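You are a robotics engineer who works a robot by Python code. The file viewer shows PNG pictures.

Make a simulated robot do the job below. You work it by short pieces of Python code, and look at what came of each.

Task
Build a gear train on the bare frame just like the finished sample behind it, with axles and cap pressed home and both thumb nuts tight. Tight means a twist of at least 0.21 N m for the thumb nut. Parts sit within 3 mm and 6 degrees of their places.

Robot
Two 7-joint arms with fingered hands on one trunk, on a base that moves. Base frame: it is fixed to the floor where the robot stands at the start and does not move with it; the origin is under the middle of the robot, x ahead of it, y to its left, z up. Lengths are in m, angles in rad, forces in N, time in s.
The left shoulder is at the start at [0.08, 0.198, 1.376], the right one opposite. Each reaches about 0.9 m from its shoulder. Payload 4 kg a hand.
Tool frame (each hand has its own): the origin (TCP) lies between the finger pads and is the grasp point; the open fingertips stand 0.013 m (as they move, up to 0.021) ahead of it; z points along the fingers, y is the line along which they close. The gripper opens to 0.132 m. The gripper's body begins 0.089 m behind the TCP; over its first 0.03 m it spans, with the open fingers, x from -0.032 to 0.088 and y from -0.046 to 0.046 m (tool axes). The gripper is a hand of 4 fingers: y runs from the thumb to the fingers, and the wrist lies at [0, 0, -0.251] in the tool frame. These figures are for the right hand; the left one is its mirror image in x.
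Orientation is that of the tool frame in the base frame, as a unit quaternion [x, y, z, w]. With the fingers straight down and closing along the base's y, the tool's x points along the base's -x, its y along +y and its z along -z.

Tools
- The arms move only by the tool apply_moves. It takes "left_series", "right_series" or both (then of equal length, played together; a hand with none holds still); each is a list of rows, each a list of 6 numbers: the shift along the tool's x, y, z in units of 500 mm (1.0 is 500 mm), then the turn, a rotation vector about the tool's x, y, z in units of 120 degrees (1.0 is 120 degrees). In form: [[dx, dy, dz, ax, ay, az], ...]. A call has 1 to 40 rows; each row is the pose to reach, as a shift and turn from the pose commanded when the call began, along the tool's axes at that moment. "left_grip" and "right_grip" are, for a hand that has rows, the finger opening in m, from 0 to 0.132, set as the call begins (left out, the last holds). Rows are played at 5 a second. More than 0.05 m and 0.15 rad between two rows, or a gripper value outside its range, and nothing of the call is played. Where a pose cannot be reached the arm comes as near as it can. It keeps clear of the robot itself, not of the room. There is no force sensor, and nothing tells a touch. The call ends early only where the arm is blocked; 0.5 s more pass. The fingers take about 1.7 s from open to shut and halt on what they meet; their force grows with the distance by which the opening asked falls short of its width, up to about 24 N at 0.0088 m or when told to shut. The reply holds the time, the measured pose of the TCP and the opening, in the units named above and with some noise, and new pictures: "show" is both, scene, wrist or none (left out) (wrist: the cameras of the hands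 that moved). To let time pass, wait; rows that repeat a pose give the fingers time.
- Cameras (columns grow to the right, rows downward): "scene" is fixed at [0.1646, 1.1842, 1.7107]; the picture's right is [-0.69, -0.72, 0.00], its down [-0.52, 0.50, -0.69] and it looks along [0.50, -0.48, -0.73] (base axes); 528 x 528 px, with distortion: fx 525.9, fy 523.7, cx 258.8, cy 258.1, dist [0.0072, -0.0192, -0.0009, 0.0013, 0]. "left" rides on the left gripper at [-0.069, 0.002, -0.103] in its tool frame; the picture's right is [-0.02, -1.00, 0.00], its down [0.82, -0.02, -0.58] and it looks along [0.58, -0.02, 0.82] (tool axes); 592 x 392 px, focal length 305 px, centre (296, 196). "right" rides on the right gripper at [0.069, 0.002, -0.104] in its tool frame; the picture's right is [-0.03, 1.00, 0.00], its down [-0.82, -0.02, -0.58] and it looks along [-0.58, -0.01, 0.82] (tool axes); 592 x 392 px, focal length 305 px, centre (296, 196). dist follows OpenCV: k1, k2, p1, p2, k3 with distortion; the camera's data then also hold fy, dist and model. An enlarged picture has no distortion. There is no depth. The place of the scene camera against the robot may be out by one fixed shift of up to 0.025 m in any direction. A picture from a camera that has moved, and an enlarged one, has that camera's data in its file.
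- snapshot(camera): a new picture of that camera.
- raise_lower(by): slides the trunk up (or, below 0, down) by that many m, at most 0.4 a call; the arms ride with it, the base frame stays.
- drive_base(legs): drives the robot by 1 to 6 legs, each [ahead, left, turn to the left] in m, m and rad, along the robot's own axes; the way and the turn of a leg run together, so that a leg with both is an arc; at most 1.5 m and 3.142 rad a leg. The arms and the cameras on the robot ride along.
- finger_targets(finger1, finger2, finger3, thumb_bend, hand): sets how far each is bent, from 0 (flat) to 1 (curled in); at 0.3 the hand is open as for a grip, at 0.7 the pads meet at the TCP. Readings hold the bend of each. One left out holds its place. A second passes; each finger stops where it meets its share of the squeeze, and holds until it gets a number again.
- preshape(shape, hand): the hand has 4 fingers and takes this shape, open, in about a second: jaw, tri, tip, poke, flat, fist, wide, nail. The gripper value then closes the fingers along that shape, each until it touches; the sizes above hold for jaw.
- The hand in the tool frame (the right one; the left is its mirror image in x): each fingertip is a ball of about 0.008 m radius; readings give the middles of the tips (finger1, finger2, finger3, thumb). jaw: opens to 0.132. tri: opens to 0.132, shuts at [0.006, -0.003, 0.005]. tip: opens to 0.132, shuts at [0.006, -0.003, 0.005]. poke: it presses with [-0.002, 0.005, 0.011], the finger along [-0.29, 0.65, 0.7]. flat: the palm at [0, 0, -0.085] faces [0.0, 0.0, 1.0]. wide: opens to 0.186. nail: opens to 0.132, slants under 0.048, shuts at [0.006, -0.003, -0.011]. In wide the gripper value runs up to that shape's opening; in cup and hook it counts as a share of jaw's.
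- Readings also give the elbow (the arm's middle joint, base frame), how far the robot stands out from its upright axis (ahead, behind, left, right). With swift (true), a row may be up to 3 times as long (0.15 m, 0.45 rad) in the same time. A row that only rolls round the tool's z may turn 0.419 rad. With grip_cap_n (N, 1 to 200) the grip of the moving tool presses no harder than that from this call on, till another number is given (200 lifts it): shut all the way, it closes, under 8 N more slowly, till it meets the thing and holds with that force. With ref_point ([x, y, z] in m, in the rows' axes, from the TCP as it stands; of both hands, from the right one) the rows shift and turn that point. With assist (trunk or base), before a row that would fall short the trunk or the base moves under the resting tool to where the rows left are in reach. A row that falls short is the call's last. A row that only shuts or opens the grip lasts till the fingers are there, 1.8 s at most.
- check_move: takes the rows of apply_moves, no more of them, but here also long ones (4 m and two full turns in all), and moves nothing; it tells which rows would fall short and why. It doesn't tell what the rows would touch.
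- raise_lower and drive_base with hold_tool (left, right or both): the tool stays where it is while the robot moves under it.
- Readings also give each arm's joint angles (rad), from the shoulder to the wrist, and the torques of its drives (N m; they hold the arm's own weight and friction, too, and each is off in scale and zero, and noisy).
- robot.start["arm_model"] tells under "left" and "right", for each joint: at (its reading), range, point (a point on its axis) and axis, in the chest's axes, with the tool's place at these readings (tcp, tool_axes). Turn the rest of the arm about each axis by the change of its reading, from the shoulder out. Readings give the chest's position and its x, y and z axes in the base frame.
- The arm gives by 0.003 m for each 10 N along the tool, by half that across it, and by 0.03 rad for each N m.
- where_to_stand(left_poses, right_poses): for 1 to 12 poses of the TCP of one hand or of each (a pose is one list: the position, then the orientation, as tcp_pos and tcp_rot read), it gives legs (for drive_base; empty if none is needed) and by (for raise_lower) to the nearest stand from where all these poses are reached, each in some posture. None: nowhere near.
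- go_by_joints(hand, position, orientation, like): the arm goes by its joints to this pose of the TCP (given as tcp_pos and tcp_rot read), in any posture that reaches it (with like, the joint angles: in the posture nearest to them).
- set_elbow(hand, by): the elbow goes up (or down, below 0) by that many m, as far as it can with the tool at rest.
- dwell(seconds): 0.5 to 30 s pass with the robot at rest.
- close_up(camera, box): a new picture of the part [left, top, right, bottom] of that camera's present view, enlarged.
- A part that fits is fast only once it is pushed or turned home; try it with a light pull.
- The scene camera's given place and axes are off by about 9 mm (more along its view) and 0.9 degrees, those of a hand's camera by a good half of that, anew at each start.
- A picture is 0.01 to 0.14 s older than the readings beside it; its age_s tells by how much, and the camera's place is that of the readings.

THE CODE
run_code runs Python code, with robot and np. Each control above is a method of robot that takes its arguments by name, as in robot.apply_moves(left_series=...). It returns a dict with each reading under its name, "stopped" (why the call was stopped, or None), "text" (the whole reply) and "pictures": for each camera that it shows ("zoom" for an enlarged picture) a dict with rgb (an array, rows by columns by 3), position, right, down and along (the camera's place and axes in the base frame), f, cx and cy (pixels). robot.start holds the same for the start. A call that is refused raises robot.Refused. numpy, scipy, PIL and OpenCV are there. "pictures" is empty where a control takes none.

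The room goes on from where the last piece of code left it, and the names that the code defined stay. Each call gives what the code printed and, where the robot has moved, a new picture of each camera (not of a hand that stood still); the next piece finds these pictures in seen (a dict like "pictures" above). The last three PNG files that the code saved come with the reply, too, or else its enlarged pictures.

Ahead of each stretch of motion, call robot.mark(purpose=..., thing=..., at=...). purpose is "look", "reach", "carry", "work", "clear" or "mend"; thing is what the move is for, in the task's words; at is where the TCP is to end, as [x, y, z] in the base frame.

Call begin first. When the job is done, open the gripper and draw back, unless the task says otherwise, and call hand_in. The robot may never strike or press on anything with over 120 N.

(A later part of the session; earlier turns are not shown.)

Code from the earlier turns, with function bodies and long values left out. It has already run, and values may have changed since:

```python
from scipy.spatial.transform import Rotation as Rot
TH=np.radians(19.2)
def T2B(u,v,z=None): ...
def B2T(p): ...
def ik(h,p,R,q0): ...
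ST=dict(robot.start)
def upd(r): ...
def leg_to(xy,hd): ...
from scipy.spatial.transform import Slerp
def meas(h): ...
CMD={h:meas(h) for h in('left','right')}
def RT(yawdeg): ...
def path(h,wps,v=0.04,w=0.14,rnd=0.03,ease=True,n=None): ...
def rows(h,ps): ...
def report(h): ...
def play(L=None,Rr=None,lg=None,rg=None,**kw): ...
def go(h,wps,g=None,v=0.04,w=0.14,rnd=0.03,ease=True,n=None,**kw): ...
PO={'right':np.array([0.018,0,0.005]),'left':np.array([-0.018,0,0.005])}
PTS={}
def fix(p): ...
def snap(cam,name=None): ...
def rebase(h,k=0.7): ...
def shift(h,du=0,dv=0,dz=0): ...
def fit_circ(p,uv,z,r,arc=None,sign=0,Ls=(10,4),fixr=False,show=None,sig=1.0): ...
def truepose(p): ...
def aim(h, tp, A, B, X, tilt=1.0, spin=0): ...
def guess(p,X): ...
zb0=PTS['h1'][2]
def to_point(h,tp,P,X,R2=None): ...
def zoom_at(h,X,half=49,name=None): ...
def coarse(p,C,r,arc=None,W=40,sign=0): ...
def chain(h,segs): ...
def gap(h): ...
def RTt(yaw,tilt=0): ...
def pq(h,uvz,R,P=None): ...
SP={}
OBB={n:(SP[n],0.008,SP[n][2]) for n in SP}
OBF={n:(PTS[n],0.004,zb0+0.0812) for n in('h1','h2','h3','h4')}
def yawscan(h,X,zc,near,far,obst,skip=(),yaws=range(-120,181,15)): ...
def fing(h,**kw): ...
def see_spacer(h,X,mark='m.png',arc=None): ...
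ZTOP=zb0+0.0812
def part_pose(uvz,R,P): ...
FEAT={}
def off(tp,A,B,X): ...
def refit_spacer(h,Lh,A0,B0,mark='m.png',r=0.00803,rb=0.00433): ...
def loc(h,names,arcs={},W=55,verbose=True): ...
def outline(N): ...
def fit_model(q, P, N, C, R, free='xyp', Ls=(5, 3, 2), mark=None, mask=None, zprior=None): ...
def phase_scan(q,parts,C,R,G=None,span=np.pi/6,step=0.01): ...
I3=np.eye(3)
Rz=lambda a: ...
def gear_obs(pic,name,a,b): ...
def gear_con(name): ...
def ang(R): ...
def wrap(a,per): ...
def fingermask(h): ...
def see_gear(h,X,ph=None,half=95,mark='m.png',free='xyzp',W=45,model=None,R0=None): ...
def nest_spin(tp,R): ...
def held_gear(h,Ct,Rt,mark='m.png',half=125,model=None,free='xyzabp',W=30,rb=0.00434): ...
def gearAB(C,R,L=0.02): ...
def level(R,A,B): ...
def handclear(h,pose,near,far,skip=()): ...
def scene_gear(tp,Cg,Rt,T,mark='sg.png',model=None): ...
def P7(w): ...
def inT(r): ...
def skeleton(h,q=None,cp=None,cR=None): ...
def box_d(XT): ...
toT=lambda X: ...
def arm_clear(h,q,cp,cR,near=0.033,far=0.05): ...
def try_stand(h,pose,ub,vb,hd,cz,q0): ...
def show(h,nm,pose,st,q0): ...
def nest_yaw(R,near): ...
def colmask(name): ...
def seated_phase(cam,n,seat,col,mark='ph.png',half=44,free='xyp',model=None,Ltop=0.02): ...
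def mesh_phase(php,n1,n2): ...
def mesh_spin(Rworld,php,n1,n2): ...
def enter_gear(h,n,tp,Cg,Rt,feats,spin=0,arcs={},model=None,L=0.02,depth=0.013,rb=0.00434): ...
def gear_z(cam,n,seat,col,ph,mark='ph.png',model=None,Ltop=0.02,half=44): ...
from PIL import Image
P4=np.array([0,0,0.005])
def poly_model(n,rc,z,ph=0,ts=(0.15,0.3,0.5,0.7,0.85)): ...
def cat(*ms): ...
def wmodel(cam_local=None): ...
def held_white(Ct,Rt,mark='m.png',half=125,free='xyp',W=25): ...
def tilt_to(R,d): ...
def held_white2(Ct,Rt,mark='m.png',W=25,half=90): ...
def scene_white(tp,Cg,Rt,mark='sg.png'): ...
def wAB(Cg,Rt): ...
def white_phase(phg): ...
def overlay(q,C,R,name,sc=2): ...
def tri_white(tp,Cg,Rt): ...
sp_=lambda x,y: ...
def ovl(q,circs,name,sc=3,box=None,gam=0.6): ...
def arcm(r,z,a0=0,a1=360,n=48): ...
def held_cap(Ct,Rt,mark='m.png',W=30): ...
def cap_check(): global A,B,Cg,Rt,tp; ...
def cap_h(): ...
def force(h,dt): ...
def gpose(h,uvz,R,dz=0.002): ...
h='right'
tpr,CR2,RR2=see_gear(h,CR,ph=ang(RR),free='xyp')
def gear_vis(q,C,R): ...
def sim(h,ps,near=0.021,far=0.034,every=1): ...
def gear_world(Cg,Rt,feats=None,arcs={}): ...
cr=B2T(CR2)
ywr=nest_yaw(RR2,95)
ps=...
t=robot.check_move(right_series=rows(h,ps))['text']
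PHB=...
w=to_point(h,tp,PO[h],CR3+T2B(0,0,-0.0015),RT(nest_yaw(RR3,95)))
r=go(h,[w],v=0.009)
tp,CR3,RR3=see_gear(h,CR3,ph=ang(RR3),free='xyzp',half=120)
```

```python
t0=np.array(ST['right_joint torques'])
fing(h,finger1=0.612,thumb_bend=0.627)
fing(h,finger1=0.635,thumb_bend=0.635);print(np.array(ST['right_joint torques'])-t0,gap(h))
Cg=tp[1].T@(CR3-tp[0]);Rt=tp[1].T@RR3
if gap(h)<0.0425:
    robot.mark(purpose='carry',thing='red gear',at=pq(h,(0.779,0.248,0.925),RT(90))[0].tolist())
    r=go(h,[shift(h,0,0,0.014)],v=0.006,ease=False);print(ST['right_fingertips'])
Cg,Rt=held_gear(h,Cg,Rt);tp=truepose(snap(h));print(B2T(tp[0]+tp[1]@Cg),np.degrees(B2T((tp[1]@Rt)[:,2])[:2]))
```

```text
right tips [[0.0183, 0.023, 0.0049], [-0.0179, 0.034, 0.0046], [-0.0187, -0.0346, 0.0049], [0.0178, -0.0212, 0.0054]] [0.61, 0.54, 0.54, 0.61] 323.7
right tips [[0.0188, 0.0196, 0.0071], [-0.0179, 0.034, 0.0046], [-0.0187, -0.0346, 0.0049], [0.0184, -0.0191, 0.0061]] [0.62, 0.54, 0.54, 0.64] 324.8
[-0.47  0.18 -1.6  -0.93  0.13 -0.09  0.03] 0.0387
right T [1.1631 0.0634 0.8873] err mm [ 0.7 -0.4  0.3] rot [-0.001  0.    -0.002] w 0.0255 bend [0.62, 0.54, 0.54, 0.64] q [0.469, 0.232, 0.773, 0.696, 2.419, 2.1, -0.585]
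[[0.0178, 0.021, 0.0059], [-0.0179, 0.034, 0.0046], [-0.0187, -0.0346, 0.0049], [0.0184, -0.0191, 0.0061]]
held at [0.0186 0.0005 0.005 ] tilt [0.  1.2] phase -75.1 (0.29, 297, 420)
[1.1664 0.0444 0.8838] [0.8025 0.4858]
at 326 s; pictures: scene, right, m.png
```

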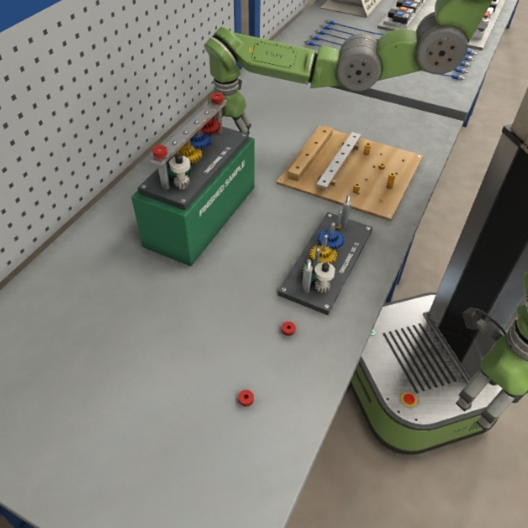

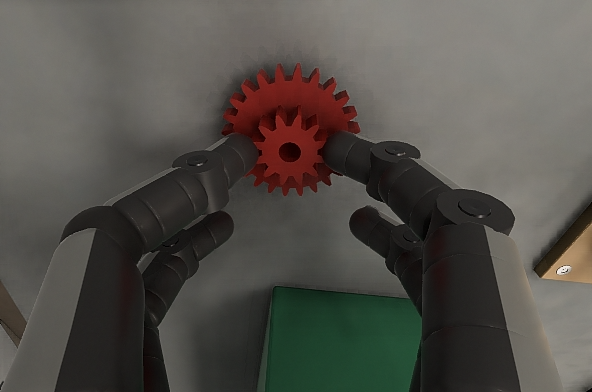

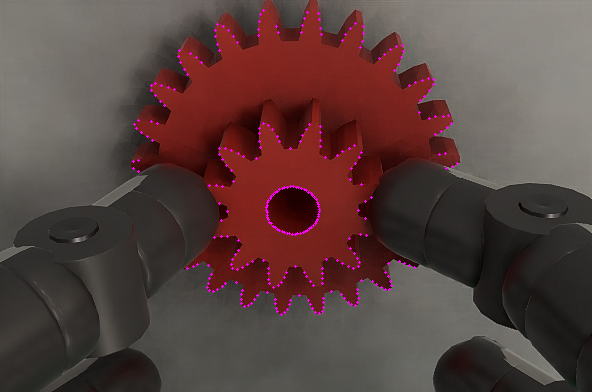

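```python
A,B=gearAB(Cg,Rt,0.019);h4=B2T(PTS['h4'])
R1=level(RT(90),A,B);sp=mesh_spin(R1@Rt,PHB,'h3','h4');print('spin',np.degrees(sp));R1=Rz(sp)@R1
print(handclear(h,part_pose([h4[0],h4[1],zb0+0.0397],R1,B),0.031,0.034,skip=('h4','sp4')))
ps=path(h,[part_pose([1.14,0.044,0.90],CMD[h][1],B),part_pose([0.98,0.055,0.96],R1,B),part_pose([0.935,0.17,0.972],R1,B),part_pose([0.87,0.245,0.975],R1,B),part_pose([h4[0],h4[1],0.972],R1,B),part_pose([h4[0],h4[1],0.9545],R1,B)],rnd=0.04,v=0.033)
sim(h,ps,every=2);print([tuple(B2T(p+R@B).round(3).tolist()) for p,R in ps[-5:]])
t=robot.check_move(right_series=rows(h,ps))['text'];print(len(ps),t[:200].split('\n')[0])
if t.startswith('every'):
    r=play(Rr=ps)
    if r['stopped']:CMD[h]=meas(h)
    Cg,Rt=held_gear(h,Cg,Rt);A,B=gearAB(Cg,Rt,0.019)
    p=snap(h)
    for n in('top1','top2','top3','studL','studLt','studR','studRt'):print(n,guess(p,FEAT[n][0]).round())
```

```text
spin -5.577406073071614
(np.float64(8.0), 'bluep')
[1.155 0.063 0.898] 0.0 [ 0.46  0.19  0.82  0.71  2.39  2.15 -0.61] 47
[1.111 0.064 0.934] 0.0 [ 0.43 -0.04  1.07  0.82  2.26  2.35 -0.66] 56
[1.051 0.069 0.957] 0.0 [ 0.36 -0.31  1.27  0.99  2.14  2.51 -0.6 ] 59
[0.992 0.079 0.98 ] 0.0 [ 0.27 -0.56  1.42  1.14  2.02  2.65 -0.49] 55
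[0.959 0.132 0.99 ] 0.0 [ 0.09 -0.54  1.44  1.13  1.96  2.71 -0.38] 16
[0.932 0.19  0.996] 0.0 [-0.07 -0.42  1.4   1.07  1.92  2.75 -0.25] 40
[0.892 0.24  0.998] 0.0 [-0.24 -0.33  1.34  1.04  1.89  2.79 -0.12] 80
[0.833 0.265 0.998] 0.0 [-0.4  -0.34  1.33  1.07  1.85  2.83 -0.  ] 136
[0.781 0.266 0.988] 0.0 [-0.53 -0.4   1.3   1.16  1.82  2.86  0.1 ] 185
[(0.863, 0.24, 0.974), (0.831, 0.246, 0.974), (0.799, 0.247, 0.972), (0.779, 0.248, 0.964), (0.779, 0.248, 0.954)]
18 every row is in reach
right T [0.7821 0.2669 0.9791] err mm [0.9 0.5 0.6] rot [-0.003  0.    -0.002] w 0.0251 bend [0.62, 0.54, 0.54, 0.64] q [-0.52, -0.443, 1.311, 1.134, 1.998, 2.669, 0.272]
held at [0.0185 0.0003 0.0054] tilt [0.1 1.1] phase -75.2 (0.27, 275, 420)
top1 [319. 292.]
top2 [313. 250.]
top3 [305. 197.]
studL [325. 342.]
studLt [326. 344.]
studR [276.  12.]
studRt [276.  12.]
at 331 s; pictures: scene, right, m.png
```

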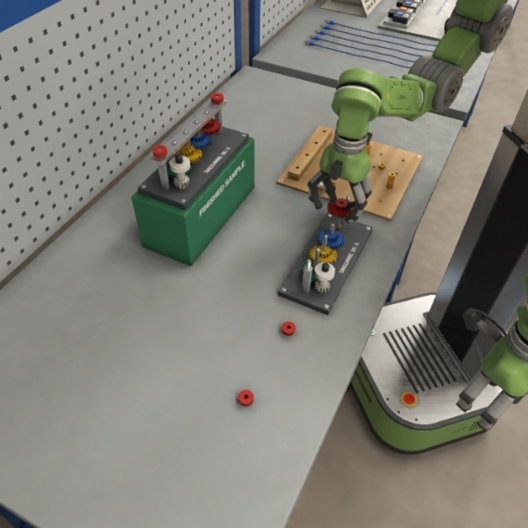

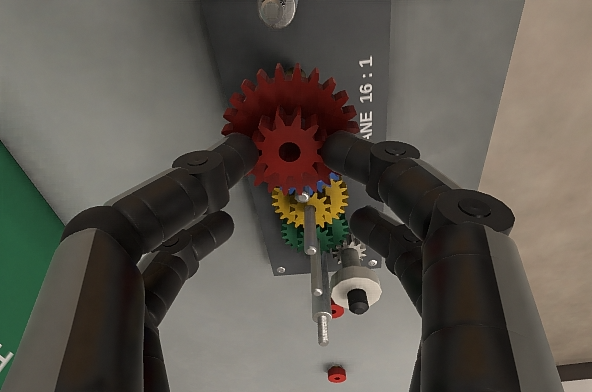

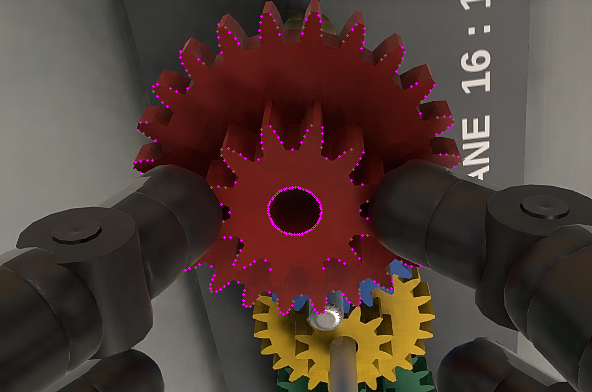

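```python
T4=PTS['h4']+[0,0,0.0812];FA=(['studRt','top3','top2'],{'top3':[(10,170)],'top2':[(10,170)]})
tp,d=gear_world(Cg,Rt,*FA);off(tp,A,B,T4);print('spin',np.degrees(mesh_spin(tp[1]@Rt,PHB,'h3','h4')))
```

```text
top3 r 3.8 res 0.057 DROPPED
(array([-1.5, -0.2, -0.3, -0.1,  0.1, -0.1]), array([ 0.,  0.,  0., -0.]))
scene shift [-0.4  0.4  0. ] (0.26, 268, 420)
B-X [ 0.2 -0.1  6.2] A-X [ 0.2 -0.  25.2]
spin 0.01518703979658448
at 331 s; pictures: loc.png, sg.png
```

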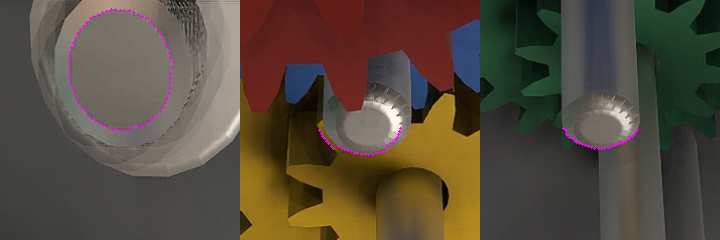

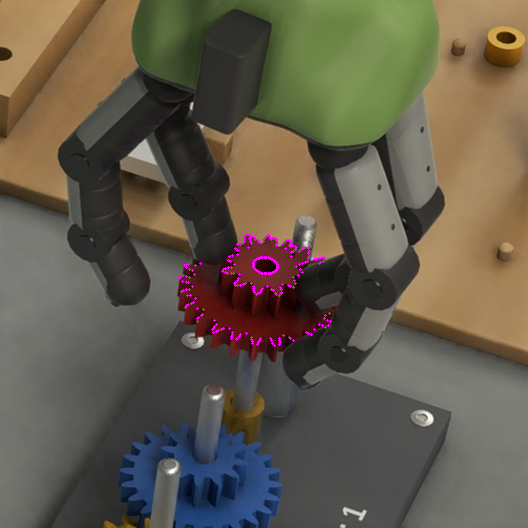

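```python
t0=np.array(ST[h+'_joint torques'])
r=go(h,[aim(h,tp,A,B,T4+T2B(0.0001,-0.0001,-0.014),tilt=0)],v=0.004,ease=False);print(force(h,np.array(ST[h+'_joint torques'])-t0))
Cg,Rt=held_gear(h,Cg,Rt);A,B=gearAB(Cg,Rt,0.019)
tp,d=gear_world(Cg,Rt,*FA);off(tp,A,B,T4);print('spin',np.degrees(mesh_spin(tp[1]@Rt,PHB,'h3','h4')))
```

```text
right T [0.7822 0.2669 0.9588] err mm [1.1 0.4 0.5] rot [-0.003  0.    -0.002] w 0.0249 bend [0.62, 0.54, 0.54, 0.64] q [-0.518, -0.422, 1.222, 1.164, 2.077, 2.574, 0.351]
(array([ 1.2,  5. , -3.3]), array([-0.12, -0.24,  0.15,  0.09,  0.17, -0.4 ,  0.03]))
held at [0.0185 0.0004 0.0055] tilt [0.6 1.1] phase -75.2 (0.26, 275, 420)
top2 r 3.76 res 0.048 DROPPED
(array([-0.8,  1. ,  0.5,  0.2, -0. , -0.7]), array([ 0.1,  0. , -0.1,  0.1]))
scene shift [-0.4  0.4  0. ] (0.26, 294, 420)
B-X [  0.4   0.1 -13.7] A-X [0.4 0.3 5.3]
spin 0.06027011143778451
at 332 s; pictures: scene, right, m.png, loc.png, sg.png
```

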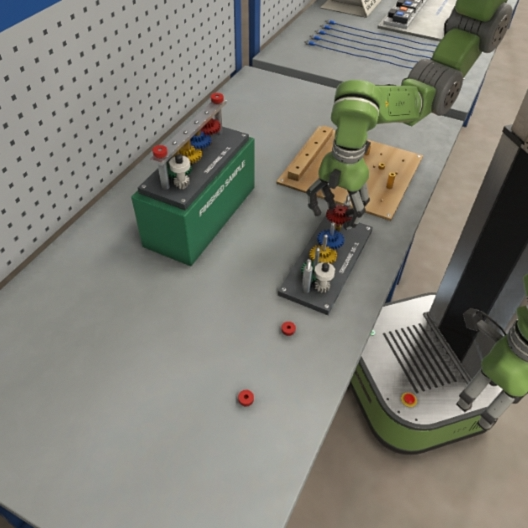

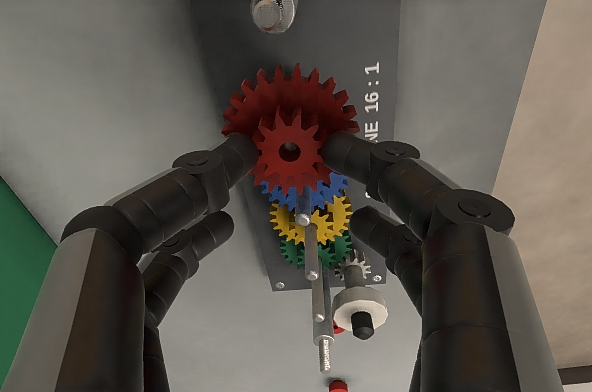

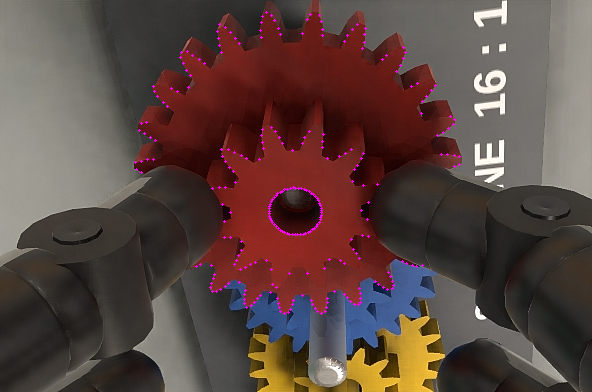

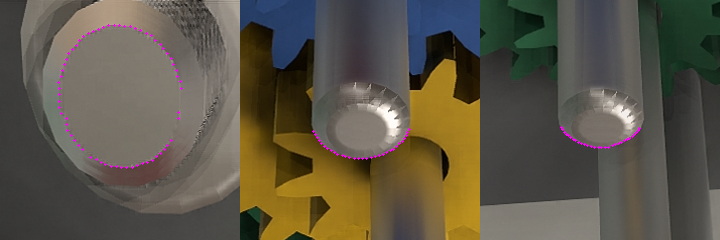

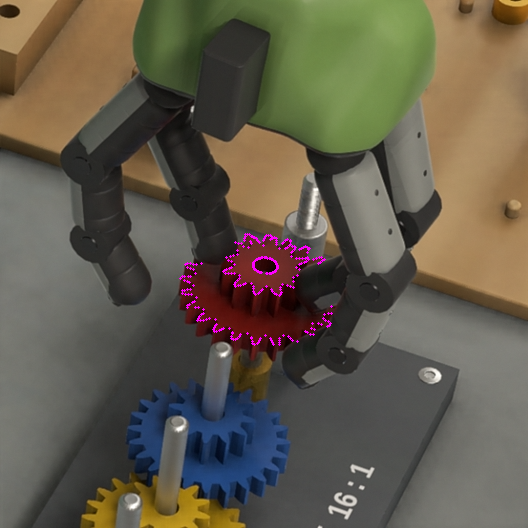

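```python
t0=np.array(ST[h+'_joint torques'])
w=aim(h,tp,A,B,PTS['h4']+T2B(0.0001,-0.0001,0.0401),tilt=0.0)
ps=chain(h,[([(w[0]+[0,0,0.012],w[1])],dict(v=0.008,ease=False)),([w],dict(v=0.003,ease=False))])
r=play(Rr=ps);print(force(h,np.array(ST[h+'_joint torques'])-t0))
Cg,Rt=held_gear(h,Cg,Rt);A,B=gearAB(Cg,Rt,0.019);tp=truepose(snap(h));ph=ang(tp[1]@Rt);print(B2T(tp[0]+tp[1]@B)[2]-zb0)
PHR=gear_z('scene','h4',0.0397,'red',ph,Ltop=0.019)
```

```text
right T [0.7832 0.2664 0.9314] err mm [2.4 0.  0.5] rot [-0.003  0.    -0.002] w 0.025 bend [0.62, 0.54, 0.54, 0.64] q [-0.518, -0.391, 1.105, 1.208, 2.15, 2.482, 0.424]
(array([-0.9,  1.8, -2. ]), array([ 0.18, -0.01,  0.07, -0.08,  0.27,  0.  , -0.03]))
held at [0.0159 0.0002 0.0032] tilt [-0.  3.] phase -68.8 (1.17, 120, 420)
0.04164910195580851
red bottom at 40.41 phase -8.47 (1.14, 124, 420)
at 334 s; pictures: scene, right, m.png, ph.png
```

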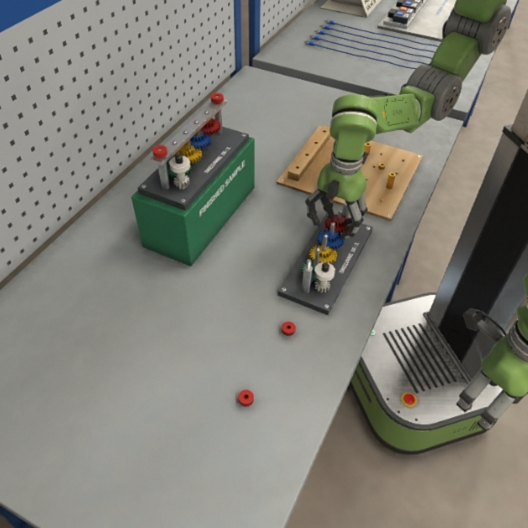

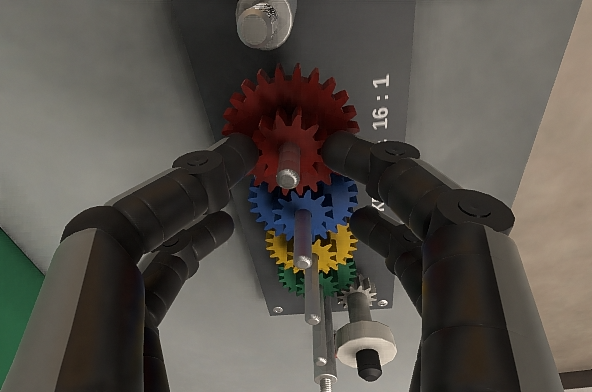

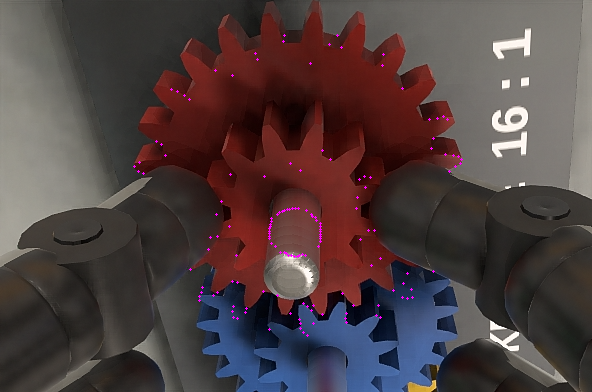

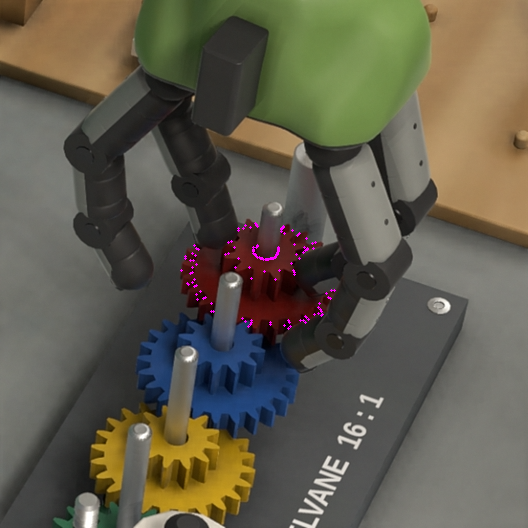

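```python
robot.mark(purpose='clear',thing='red gear',at=shift(h,0,0,0.065)[0].tolist())
fing(h,finger1=0.565,thumb_bend=0.565)
PHR=gear_z('scene','h4',0.0397,'red',mesh_phase(PHB,'h3','h4')+np.round((ph-np.radians(-6)-mesh_phase(PHB,'h3','h4'))/(np.pi/12))*np.pi/12,Ltop=0.019)
PHR=seated_phase('scene','h4',0.0397,'red',Ltop=0.019);PHR=gear_z('scene','h4',0.0397,'red',PHR,Ltop=0.019)
print(ST['trunk travel left (down, up)'])
r=upd(robot.raise_lower(by=0.065));print(r['stopped'],ST['chest position'])
for hh in('left','right'):
    CMD[hh]=meas(hh);rebase(hh,0.5);report(hh)
OBF['red']=(PTS['h4'].copy(),0.0293,zb0+0.0477);OBF['redp']=(PTS['h4'].copy(),0.0157,zb0+0.0587)
```

```text
right tips [[0.018, 0.0303, 0.0052], [-0.0179, 0.034, 0.0046], [-0.0187, -0.0346, 0.0049], [0.0184, -0.0326, 0.0058]] [0.56, 0.54, 0.54, 0.55] 335.1
red bottom at 39.58 phase -1.78 (0.51, 268, 420)
red phase 28.39 off [0.4 0.2 0. ] (0.25, 311, 420)
red bottom at 39.58 phase 28.2 (0.53, 273, 420)
[-0.778, 0.062]
None [0.4578, 0.1529, 1.4282]
left T [0.4146 0.5697 1.0425] err mm [-0.1  0.5  0.1] rot [-0.    -0.    -0.001] w 0.0503 bend [0.55, 0.54, 0.54, 0.55] q [0.749, -0.48, 1.494, 0.922, 0.997, -2.515, 0.595]
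right T [0.7824 0.2658 0.9933] err mm [-0.2  0.2  0.1] rot [ 0.  0. -0.] w 0.0473 bend [0.56, 0.54, 0.54, 0.56] q [-0.518, -0.415, 1.162, 1.173, 2.154, 2.477, 0.428]
at 336 s; pictures: scene, right, left, ph.png
```

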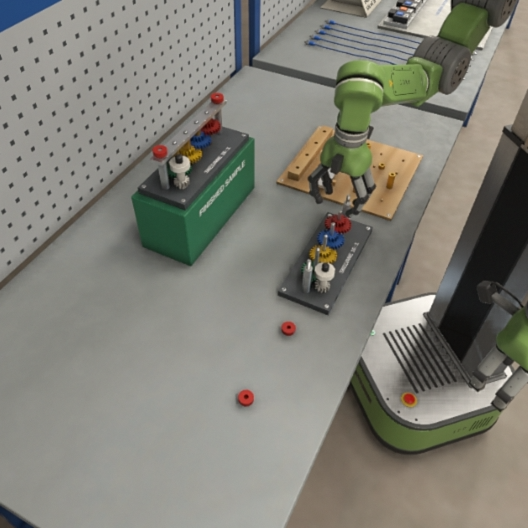

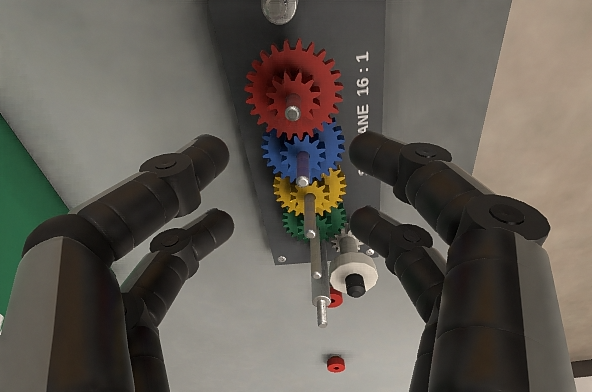

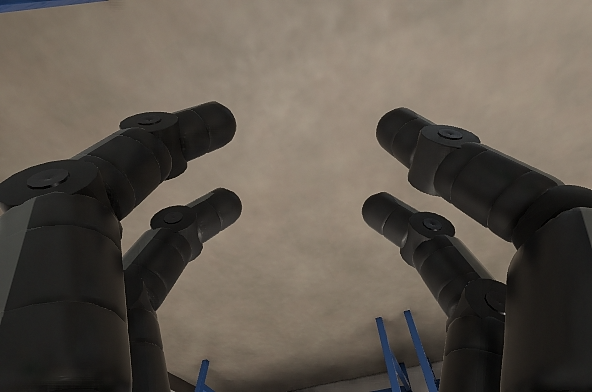

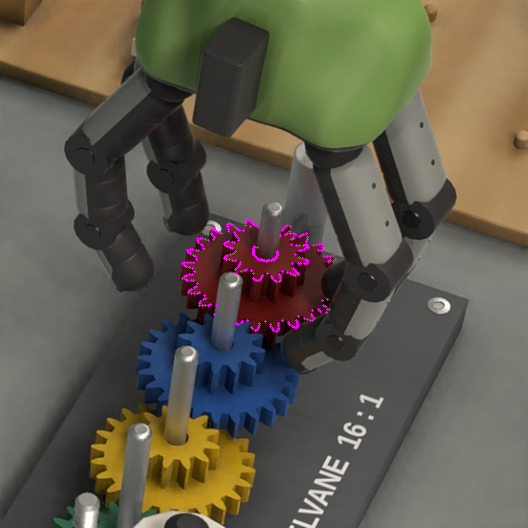

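```python
DEP={'XLa':0.008,'Lb':0.008,'Mb':0.006,'Sb':0.0005}
for far in (0.034,0.065):
    print('far',far);gone=[]
    for n in ('XLa','Lb','Mb','Sb'):
        gone.append(n);s=yawscan(h,SP[n],SP[n][2]-DEP[n],0.022,far,OBB,skip=tuple(gone),yaws=range(-60,196,15));print(n,[(y,float(c)) for y,c,_ in s if c>3])
    for n,hh,dp in (('h1',0.0684,0.008),('h2',0.0684,0.008),('h3',0.0684,0.006),('h4',0.0684,0.0005)):
        s=yawscan(h,PTS[n],zb0+hh-dp,0.022,far,OBF,skip=(n,'sp'+n[1]),yaws=range(45,151,15));print(n,[(y,float(c),k) for y,c,k in s])
```

```text
far 0.034
XLa [(-60, 20.7), (-45, 18.2), (-30, 20.2), (-15, 22.1), (0, 22.8), (15, 22.9), (30, 22.1), (45, 18.8), (60, 21.2), (75, 23.9), (90, 23.8), (105, 23.5), (120, 21.8), (135, 19.4), (150, 22.8), (165, 22.8), (180, 22.8), (195, 22.9)]
Lb [(120, 3.6), (135, 6.9), (150, 9.8), (165, 10.6), (180, 9.5), (195, 9.2)]
Mb [(-15, 7.3), (0, 7.8), (15, 5.5), (75, 4.5), (90, 6.6), (105, 9.1), (120, 11.8), (135, 10.6), (150, 13.1), (165, 10.5), (180, 7.8), (195, 5.5)]
Sb [(0, 12.1), (15, 13.6), (30, 9.2), (45, 13.1), (60, 8.5), (75, 3.6), (165, 7.5), (180, 6.9), (195, 5.4)]
h1 [(45, -11.7, 'postL'), (60, -8.1, 'cap'), (75, -8.1, 'white'), (90, -8.1, 'white'), (105, -8.1, 'white'), (120, -5.0, 'white'), (135, -12.3, 'postL'), (150, -5.7, 'postL')]
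h2 [(45, -2.4, 'h1'), (60, -1.3, 'white'), (75, -1.8, 'white'), (90, 5.8, 'white'), (105, 12.7, 'h1'), (120, 2.7, 'h1'), (135, -2.6, 'h1'), (150, -1.4, 'white')]
h3 [(45, -2.3, 'h2'), (60, 1.3, 'h2'), (75, 6.2, 'bluep'), (90, 6.2, 'bluep'), (105, 6.2, 'bluep'), (120, 2.8, 'h2'), (135, -2.5, 'h2'), (150, 1.6, 'h2')]
h4 [(45, -2.2, 'h3'), (60, 1.4, 'h3'), (75, 3.2, 'redp'), (90, 3.2, 'redp'), (105, 3.2, 'redp'), (120, 2.8, 'h3'), (135, -2.4, 'h3'), (150, 1.8, 'h3')]
far 0.065
XLa [(-60, 20.1), (-45, 20.9), (-30, 6.9), (-15, 6.7), (0, 14.0), (15, 15.0), (30, 19.4), (45, 23.3), (60, 20.3), (75, 22.4), (90, 8.2), (105, 5.9), (120, 18.1), (135, 23.0), (150, 19.4), (165, 22.8), (180, 22.8), (195, 22.9)]
Lb [(-60, 3.6), (135, 4.9), (150, 12.0), (165, 18.3), (180, 13.3), (195, 5.7)]
Mb [(-15, 7.6), (0, 7.8), (105, 3.2), (135, 14.4), (150, 6.1), (165, 7.3), (180, 7.8), (195, 5.5)]
Sb [(-15, 7.5), (0, 8.2), (30, 4.6), (45, 9.1), (75, 3.6), (195, 6.1)]
h1 [(45, -10.7, 'cap'), (60, -8.1, 'cap'), (75, -4.3, 'white'), (90, 0.8, 'white'), (105, 6.9, 'white'), (120, 12.8, 'white'), (135, 12.9, 'studL'), (150, 5.2, 'h2')]
h2 [(45, -8.1, 'white'), (60, -8.6, 'cap'), (75, 1.5, 'white'), (90, 13.4, 'yellowp'), (105, 13.4, 'yellowp'), (120, 13.4, 'yellowp'), (135, 8.7, 'postL'), (150, -4.2, 'postL')]
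h3 [(45, 5.3, 'h1'), (60, 6.2, 'bluep'), (75, 6.2, 'bluep'), (90, 6.2, 'bluep'), (105, 6.2, 'bluep'), (120, 6.2, 'bluep'), (135, 6.2, 'bluep'), (150, -6.8, 'h1')]
h4 [(45, 3.2, 'redp'), (60, 3.2, 'redp'), (75, 3.2, 'redp'), (90, 3.2, 'redp'), (105, 3.2, 'redp'), (120, 3.2, 'redp'), (135, 3.2, 'redp'), (150, -6.4, 'h2')]
at 336 s; pictures: none, as the robot has not moved
```

```python
S=B2T(SP['XLa'])
robot.mark(purpose='reach',thing='39 mm upper spacer',at=pq(h,(S[0],S[1],S[2]-0.008),RT(120))[0].tolist())
leg=leg_to(T2B(0.30,0.24),TH);print(leg)
r=upd(robot.drive_base(legs=[leg]));print(r['stopped'])
for hh in('left','right'):
    CMD[hh]=meas(hh);rebase(hh,0.5);report(hh)
print(B2T(np.array(ST['robot x, y, heading'][:2]+[0])),np.degrees(ST['robot x, y, heading'][2]-TH),ST['chest position'])
z=zoom_at('scene',T2B(0.80,-0.02,0.87),80);Image.fromarray(z['rgb']).save('board.png')
```

```text
[-0.07514575654623053, 0.30596321750122624, -0.7838967836170887]
None
left T [0.656  0.7009 1.0436] err mm [0.1 0.6 0.2] rot [ 0.     0.    -0.001] w 0.0503 bend [0.55, 0.54, 0.54, 0.55] q [0.749, -0.482, 1.494, 0.922, 0.997, -2.515, 0.595]
right T [0.7057 0.2263 0.9938] err mm [ 0.1  0.  -0.1] rot [ 0. -0. -0.] w 0.0472 bend [0.56, 0.54, 0.54, 0.56] q [-0.52, -0.415, 1.162, 1.173, 2.154, 2.477, 0.428]
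[0.2976 0.2382 0.    ] 0.165973475421828 [0.2036, 0.3257, 1.427]
at 339 s; pictures: scene, right, left, board.png
```

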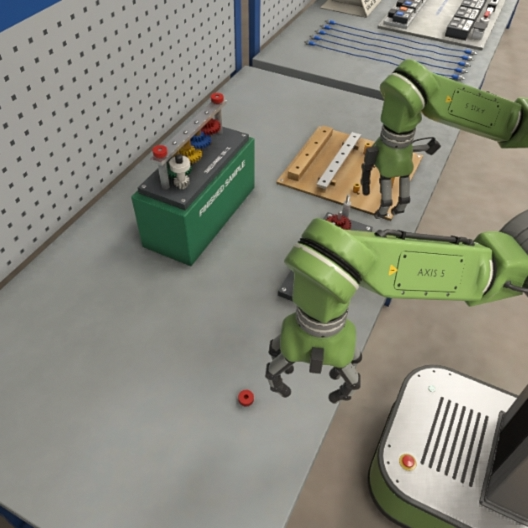

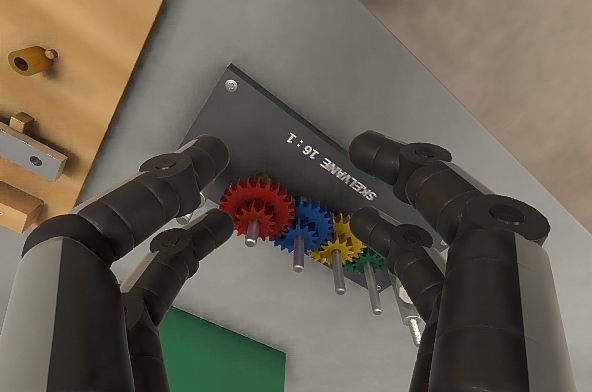

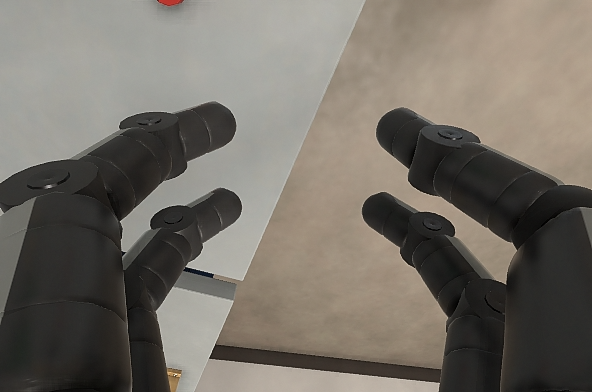

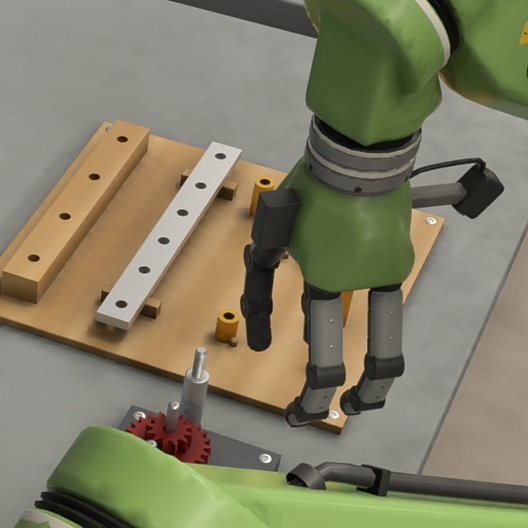

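```python
cam=fix(snap('scene'))['position']
def sight(hh,pose):
    q=np.array(ST[hh+'_joint angles']);cp=np.array(ST['chest position']);cR=np.array(ST['chest axes']).T
    q,e=ik(hh,cR.T@(pose[0]-cp),cR.T@pose[1],q);S,_=skeleton(hh,q,cp,cR);t=np.linspace(0,1,20)[:,None]
    pts=np.vstack([S[i]*(1-t)+S[i+1]*t for i in (1,2,3,4,5,6)]);out=[]
    for X in (PTS['studL'],PTS['h1']+[0,0,0.08],PTS['h3']+[0,0,0.08],PTS['studR']):
        d=(X-cam)/np.linalg.norm(X-cam);v=pts-cam;out.append(round(np.linalg.norm(v-np.outer(v@d,d),axis=1).min(),3))
    return round(e,3),q.round(2),out
n2=B2T(PTS['NUT2'])
for uvz in ((n2[0],n2[1],0.895),(0.77,0.76,0.895),(0.70,0.74,0.90),(0.62,0.74,0.90),(0.55,0.74,0.92)):
    print(uvz,sight('left',pq('left',uvz,RT(-70),P4)))
```

```text
(np.float64(0.7711833306019729), np.float64(0.6834028524664033), 0.895) (np.float64(0.0), array([ 0.55,  0.04,  0.87,  0.66,  0.62, -1.92,  0.41]), [np.float64(0.042), np.float64(0.057), np.float64(0.09), np.float64(0.127)])
(0.77, 0.76, 0.895) (np.float64(0.0), array([ 0.68,  0.29,  0.67,  0.56,  0.58, -1.85,  0.25]), [np.float64(0.074), np.float64(0.086), np.float64(0.115), np.float64(0.145)])
(0.7, 0.74, 0.9) (np.float64(0.0), array([ 0.74, -0.08,  0.95,  0.75,  0.65, -1.97,  0.25]), [np.float64(0.095), np.float64(0.107), np.float64(0.136), np.float64(0.168)])
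(0.62, 0.74, 0.9) (np.float64(0.0), array([ 0.88, -0.34,  1.07,  0.92,  0.68, -2.03,  0.13]), [np.float64(0.134), np.float64(0.145), np.float64(0.17), np.float64(0.199)])
(0.55, 0.74, 0.92) (np.float64(0.0), array([ 1.04, -0.53,  1.15,  1.09,  0.73, -2.13,  0.04]), [np.float64(0.17), np.float64(0.176), np.float64(0.195), np.float64(0.22)])
at 339 s; pictures: none, as the robot has not moved
```

```python
h='right';n='XLa';S=B2T(SP[n])
pr=path(h,[pq(h,(0.735,0.10,0.975),RT(90)),pq(h,(S[0],S[1],0.945),RT(120)),pq(h,(S[0],S[1],S[2]+0.02),RT(120))],rnd=0.025)
pl=path('left',[pq('left',(0.75,0.745,0.905),RT(-85),P4)],n=len(pr))
print(len(pr),robot.check_move(right_series=rows(h,pr),left_series=rows('left',pl))['text'][:200]);sim(h,pr,every=3)
r=play(L=pl,Rr=pr)
if r['stopped']:
    for hh in('left','right'):CMD[hh]=meas(hh)
else:
    fing(h,finger1=0.615,thumb_bend=0.615,finger2=0.36,finger3=0.36)
    tp,C=see_spacer(h,SP[n])
```

```text
13 every row is in reach
left fingertips at the last pose, as now bent (base frame): [[0.501, 0.947, 0.905], [0.487, 0.98, 0.905], [0.425, 0.952, 0.904], [0.441, 0.919, 0.905]]
right fingertips at the la
[0.707 0.22  0.993] 0.0 [-0.5  -0.41  1.17  1.15  2.16  2.46  0.37] 263
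[0.72  0.173 0.987] 0.0 [-0.37 -0.48  1.24  1.12  2.23  2.39 -0.08] 244
[0.732 0.124 0.98 ] 0.0 [-0.22 -0.53  1.31  1.05  2.29  2.31 -0.58] 234
[0.726 0.052 0.959] 0.0 [-0.02 -0.61  1.35  1.02  2.37  2.19 -1.1 ] 258
[0.722 0.023 0.924] 0.0 [ 0.06 -0.6   1.28  0.99  2.45  2.06 -1.27] 274
left T [0.7491 0.7455 0.9096] err mm [-0.9  0.5 -0.4] rot [-0.003  0.002  0.002] w 0.0503 bend [0.55, 0.54, 0.54, 0.55] q [0.686, 0.122, 0.789, 0.698, 0.646, -1.967, 0.04]
right T [0.7223 0.0223 0.924 ] err mm [-0.2 -1.1  0.1] rot [0.001 0.004 0.002] w 0.0472 bend [0.56, 0.54, 0.54, 0.56] q [0.068, -0.606, 1.262, 1.023, 2.443, 2.072, -1.288]
right tips [[0.0186, 0.0229, 0.0049], [-0.0185, 0.0631, 0.0053], [-0.0179, -0.064, 0.0047], [0.0177, -0.0228, 0.0048]] [0.61, 0.36, 0.36, 0.61] 343.9
spacer r 0.00806 res 0.019 in tool [ 0.0167 -0.0012  0.0263] vs map [1.  1.2 0. ]
at 344 s; pictures: scene, right, left, m.png
```

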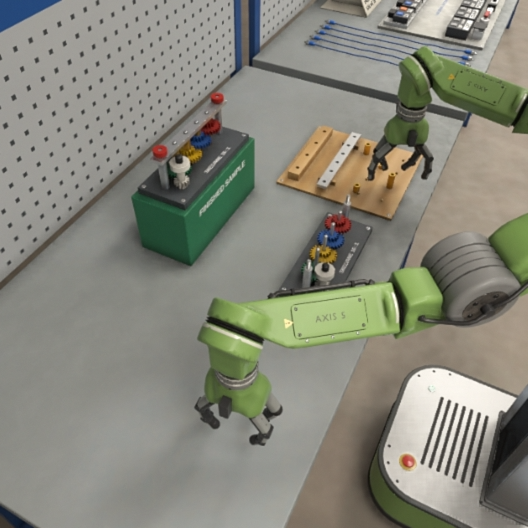

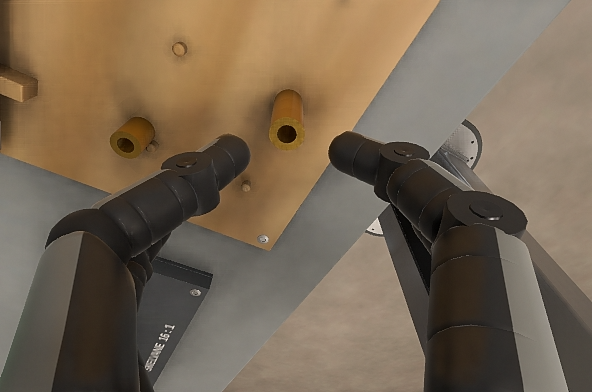

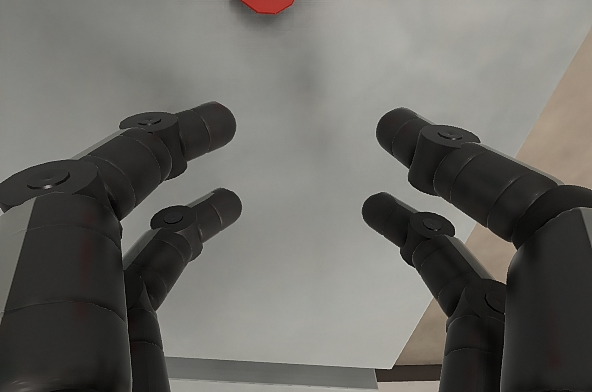

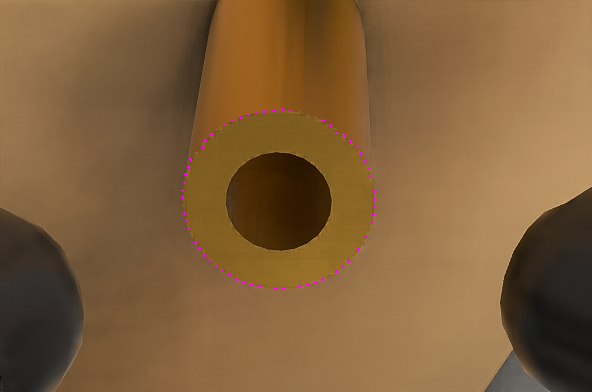

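```python
G=np.array([0.0183,0.0,0.005-0.008])
r=go(h,[to_point(h,tp,G,C)],v=0.012)
tp,C=see_spacer(h,C)
```

```text
right T [0.7231 0.0256 0.8941] err mm [ 0.5  0.1 -0.5] rot [0.002 0.006 0.002] w 0.0309 bend [0.61, 0.36, 0.36, 0.61] q [0.061, -0.562, 1.173, 1.005, 2.494, 1.979, -1.23]
spacer r 0.00802 res 0.015 in tool [ 0.019  -0.0001 -0.004 ] vs map [ 0.6 -1.2  0. ]
at 345 s; pictures: scene, right, m.png
```

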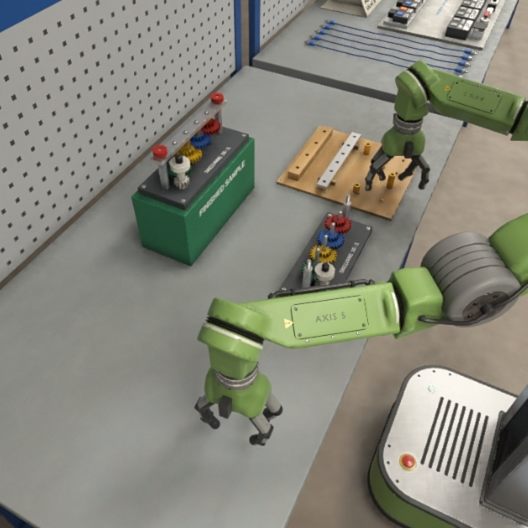

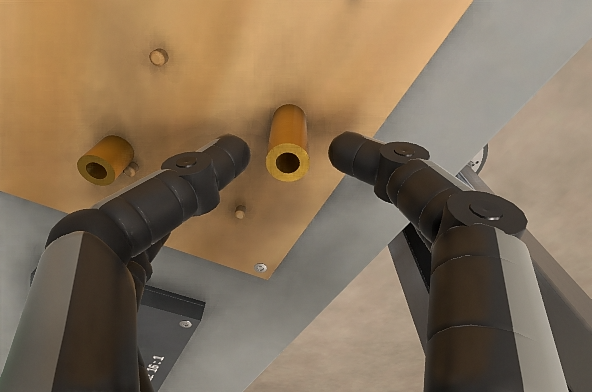

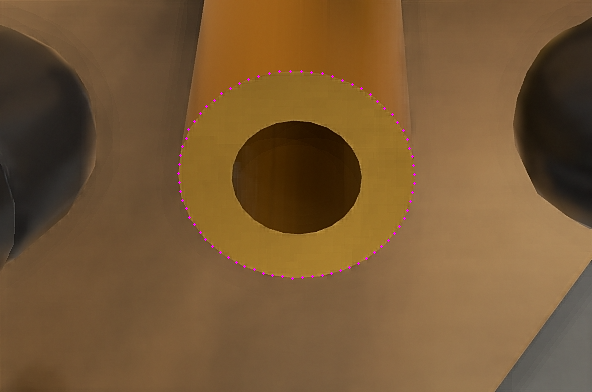

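```python
def pinch_spacer(tp,C,Lh,thing,dest,lift=0.014):
    t0=np.array(ST['right_joint torques'])
    fing(h,finger1=0.648,thumb_bend=0.655)
    fing(h,finger1=0.67,thumb_bend=0.67);print('gap',gap(h),force(h,np.array(ST['right_joint torques'])-t0)[0])
    A=tp[1].T@(C-tp[0]);B=A+tp[1].T@np.array([0,0,-Lh])
    robot.mark(purpose='carry',thing=thing,at=dest.tolist())
    r=go(h,[shift(h,0,0,lift)],v=0.005,ease=False);print(ST['right_fingertips'])
    return refit_spacer(h,Lh,A,B)
H=B2T(PTS['h1'])
A,B=pinch_spacer(tp,C,0.0397,'39 mm upper spacer',pq(h,(H[0],H[1],0.928),RT(120))[0])
```

```text
right tips [[0.0179, 0.0181, 0.0053], [-0.0183, 0.0641, 0.0048], [-0.0179, -0.064, 0.0047], [0.0188, -0.0163, 0.0058]] [0.64, 0.36, 0.36, 0.65] 346.1
right tips [[0.017, 0.0124, 0.0054], [-0.0183, 0.0641, 0.0048], [-0.0179, -0.064, 0.0047], [0.0179, -0.013, 0.0048]] [0.66, 0.36, 0.36, 0.66] 347.4
gap 0.0254 [ 3.  -0.1 -3.3]
right T [0.7216 0.0254 0.908 ] err mm [-1.  -0.1 -0.6] rot [0.004 0.005 0.002] w 0.0119 bend [0.67, 0.36, 0.36, 0.66] q [0.061, -0.583, 1.211, 1.019, 2.471, 2.023, -1.253]
[[0.0179, 0.0135, 0.0061], [-0.0183, 0.0641, 0.0048], [-0.0179, -0.064, 0.0047], [0.0182, -0.0126, 0.0042]]
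A [ 0.0191  0.0011 -0.0044] B [ 0.0188 -0.0014  0.0352] tilt deg [-0.4 -3.6] res 0.43
at 348 s; pictures: scene, right, m.png
```

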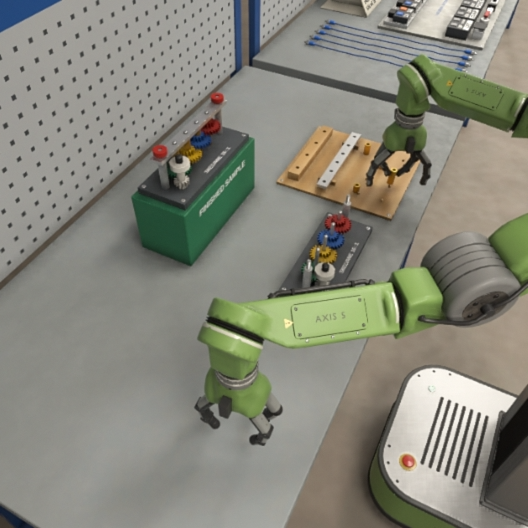

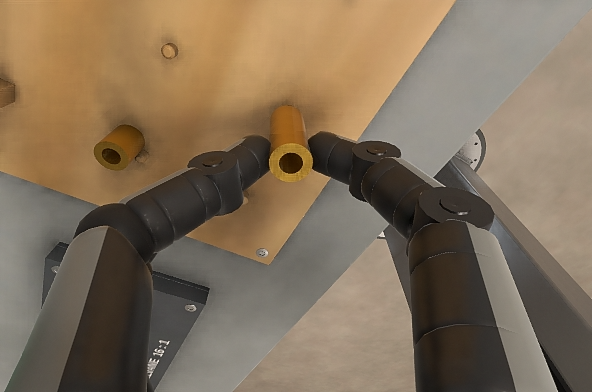

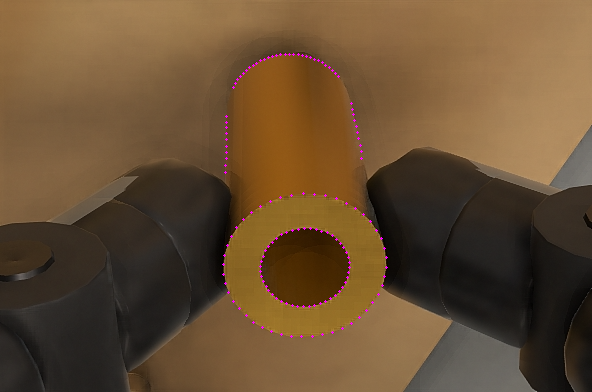

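```python
def carry_up(n,Lh,A,B,yaw,hover=0.0065,via=None):
    rebase(h,0.6);H=B2T(PTS[n]);Rp=level(RT(yaw),A,B);p=B2T(CMD[h][0]+CMD[h][1]@B)
    Rm=Slerp([0,1],Rot.from_matrix(np.array([CMD[h][1],Rp])))(0.7).as_matrix()
    wps=[shift(h,0.008,0.008,0.04),part_pose((max(0.79,0.5*(p[0]+H[0])),0.14,0.972),Rm,B),part_pose((H[0],H[1]-0.01,0.974),Rp,B),part_pose((H[0],H[1],ZTOP+hover),Rp,B)]
    ps=path(h,wps,v=0.033,rnd=0.02);t=robot.check_move(right_series=rows(h,ps))['text'];print(len(ps),t[:150].split('\n')[0])
    print('min clear',min(handclear(h,p_,0.014,0.064) for p_ in ps))
    if not t.startswith('every'): return A,B
    r=play(Rr=ps)
    if r['stopped']:CMD[h]=meas(h)
    A,B=refit_spacer(h,Lh,A,B);p=snap(h)
    print({k:guess(p,FEAT[k][0]).round().tolist() for k in('top1','top2','top3','top4','studLt','studRt')})
    return A,B
A,B=carry_up('h1',0.0397,A,B,120)
```

```text
15 every row is in reach
min clear (np.float64(29.7), 'h1')
right T [0.7698 0.3881 0.9877] err mm [ 1.2  0.3 -2.6] rot [ 0.001 -0.     0.001] w 0.0118 bend [0.66, 0.36, 0.36, 0.66] q [-0.717, 0.349, 0.796, 0.56, 2.368, 2.203, -0.576]
A [ 0.0193  0.0011 -0.0045] B [ 0.019  -0.0016  0.0351] tilt deg [-0.5 -3.9] res 0.38
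{'top1': [290.0, 120.0], 'top2': [334.0, 37.0], 'top3': [394.0, -76.0], 'top4': [480.0, -238.0], 'studLt': [251.0, 203.0], 'studRt': [699.0, -622.0]}
at 352 s; pictures: scene, right, m.png
```

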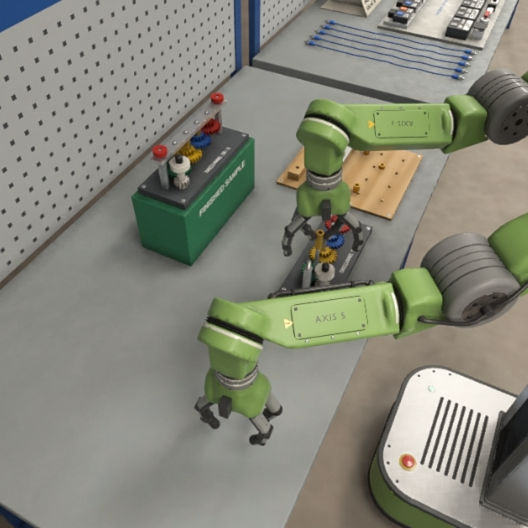

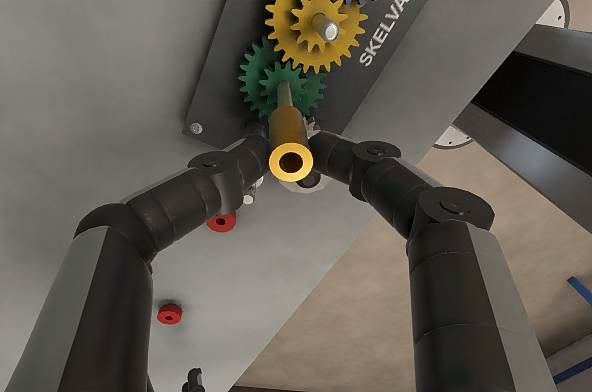

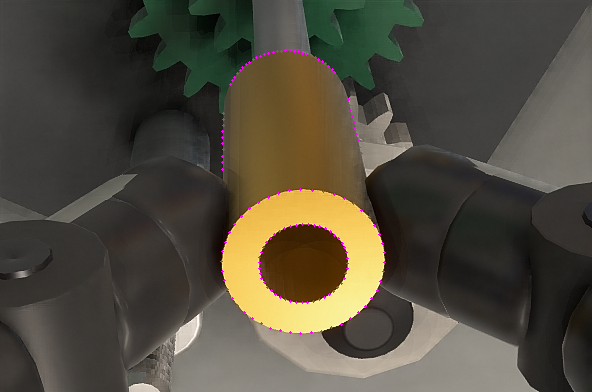

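```python
def sp_scene(tp,A,B,T):
    Aw=tp[0]+tp[1]@A;Bw=tp[0]+tp[1]@B;R=tilt_to(I3,Aw-Bw)
    zs=zoom_at('scene',(Aw+Bw)/2,44);ovl(fix(zs),[(Aw,R,0.008),(Aw,R,0.0043),(Bw,R,0.008),(T-[0,0,0.0015],I3,0.004)],'cap.png',3,260,gam=0.8)
    try:
        uv=coarse(zs,Aw,0.0043,None,12);o=fit_circ(zs,uv,Aw[2],0.0043,Ls=(3,2));print('scene top shift',(B2T(o[2]-Aw)*1000).round(1),round(o[1],5),round(o[3],3))
    except Exception as e: print('no scene fit')
T1=PTS['h1']+[0,0,0.0812];FA=(['top2','studLt'],{'top2':[(300,130)]})
tp=loc(h,*FA,W=45);off(tp,A,B,T1);sp_scene(tp,A,B,T1)
```

```text
top2 r 3.96 res 0.015 
studLt r 2.95 res 0.019 
(array([-2.3,  0. ,  0.7, -0.1,  0.2, -0.6]), array([ 0.1,  0.1, -0.1,  0. ]))
B-X [0.  0.4 5.6] A-X [-0.1  0.3 45.3]
scene top shift [ 0.  -0.3  0. ] 0.00427 0.0
at 352 s; pictures: loc.png, cap.png
```

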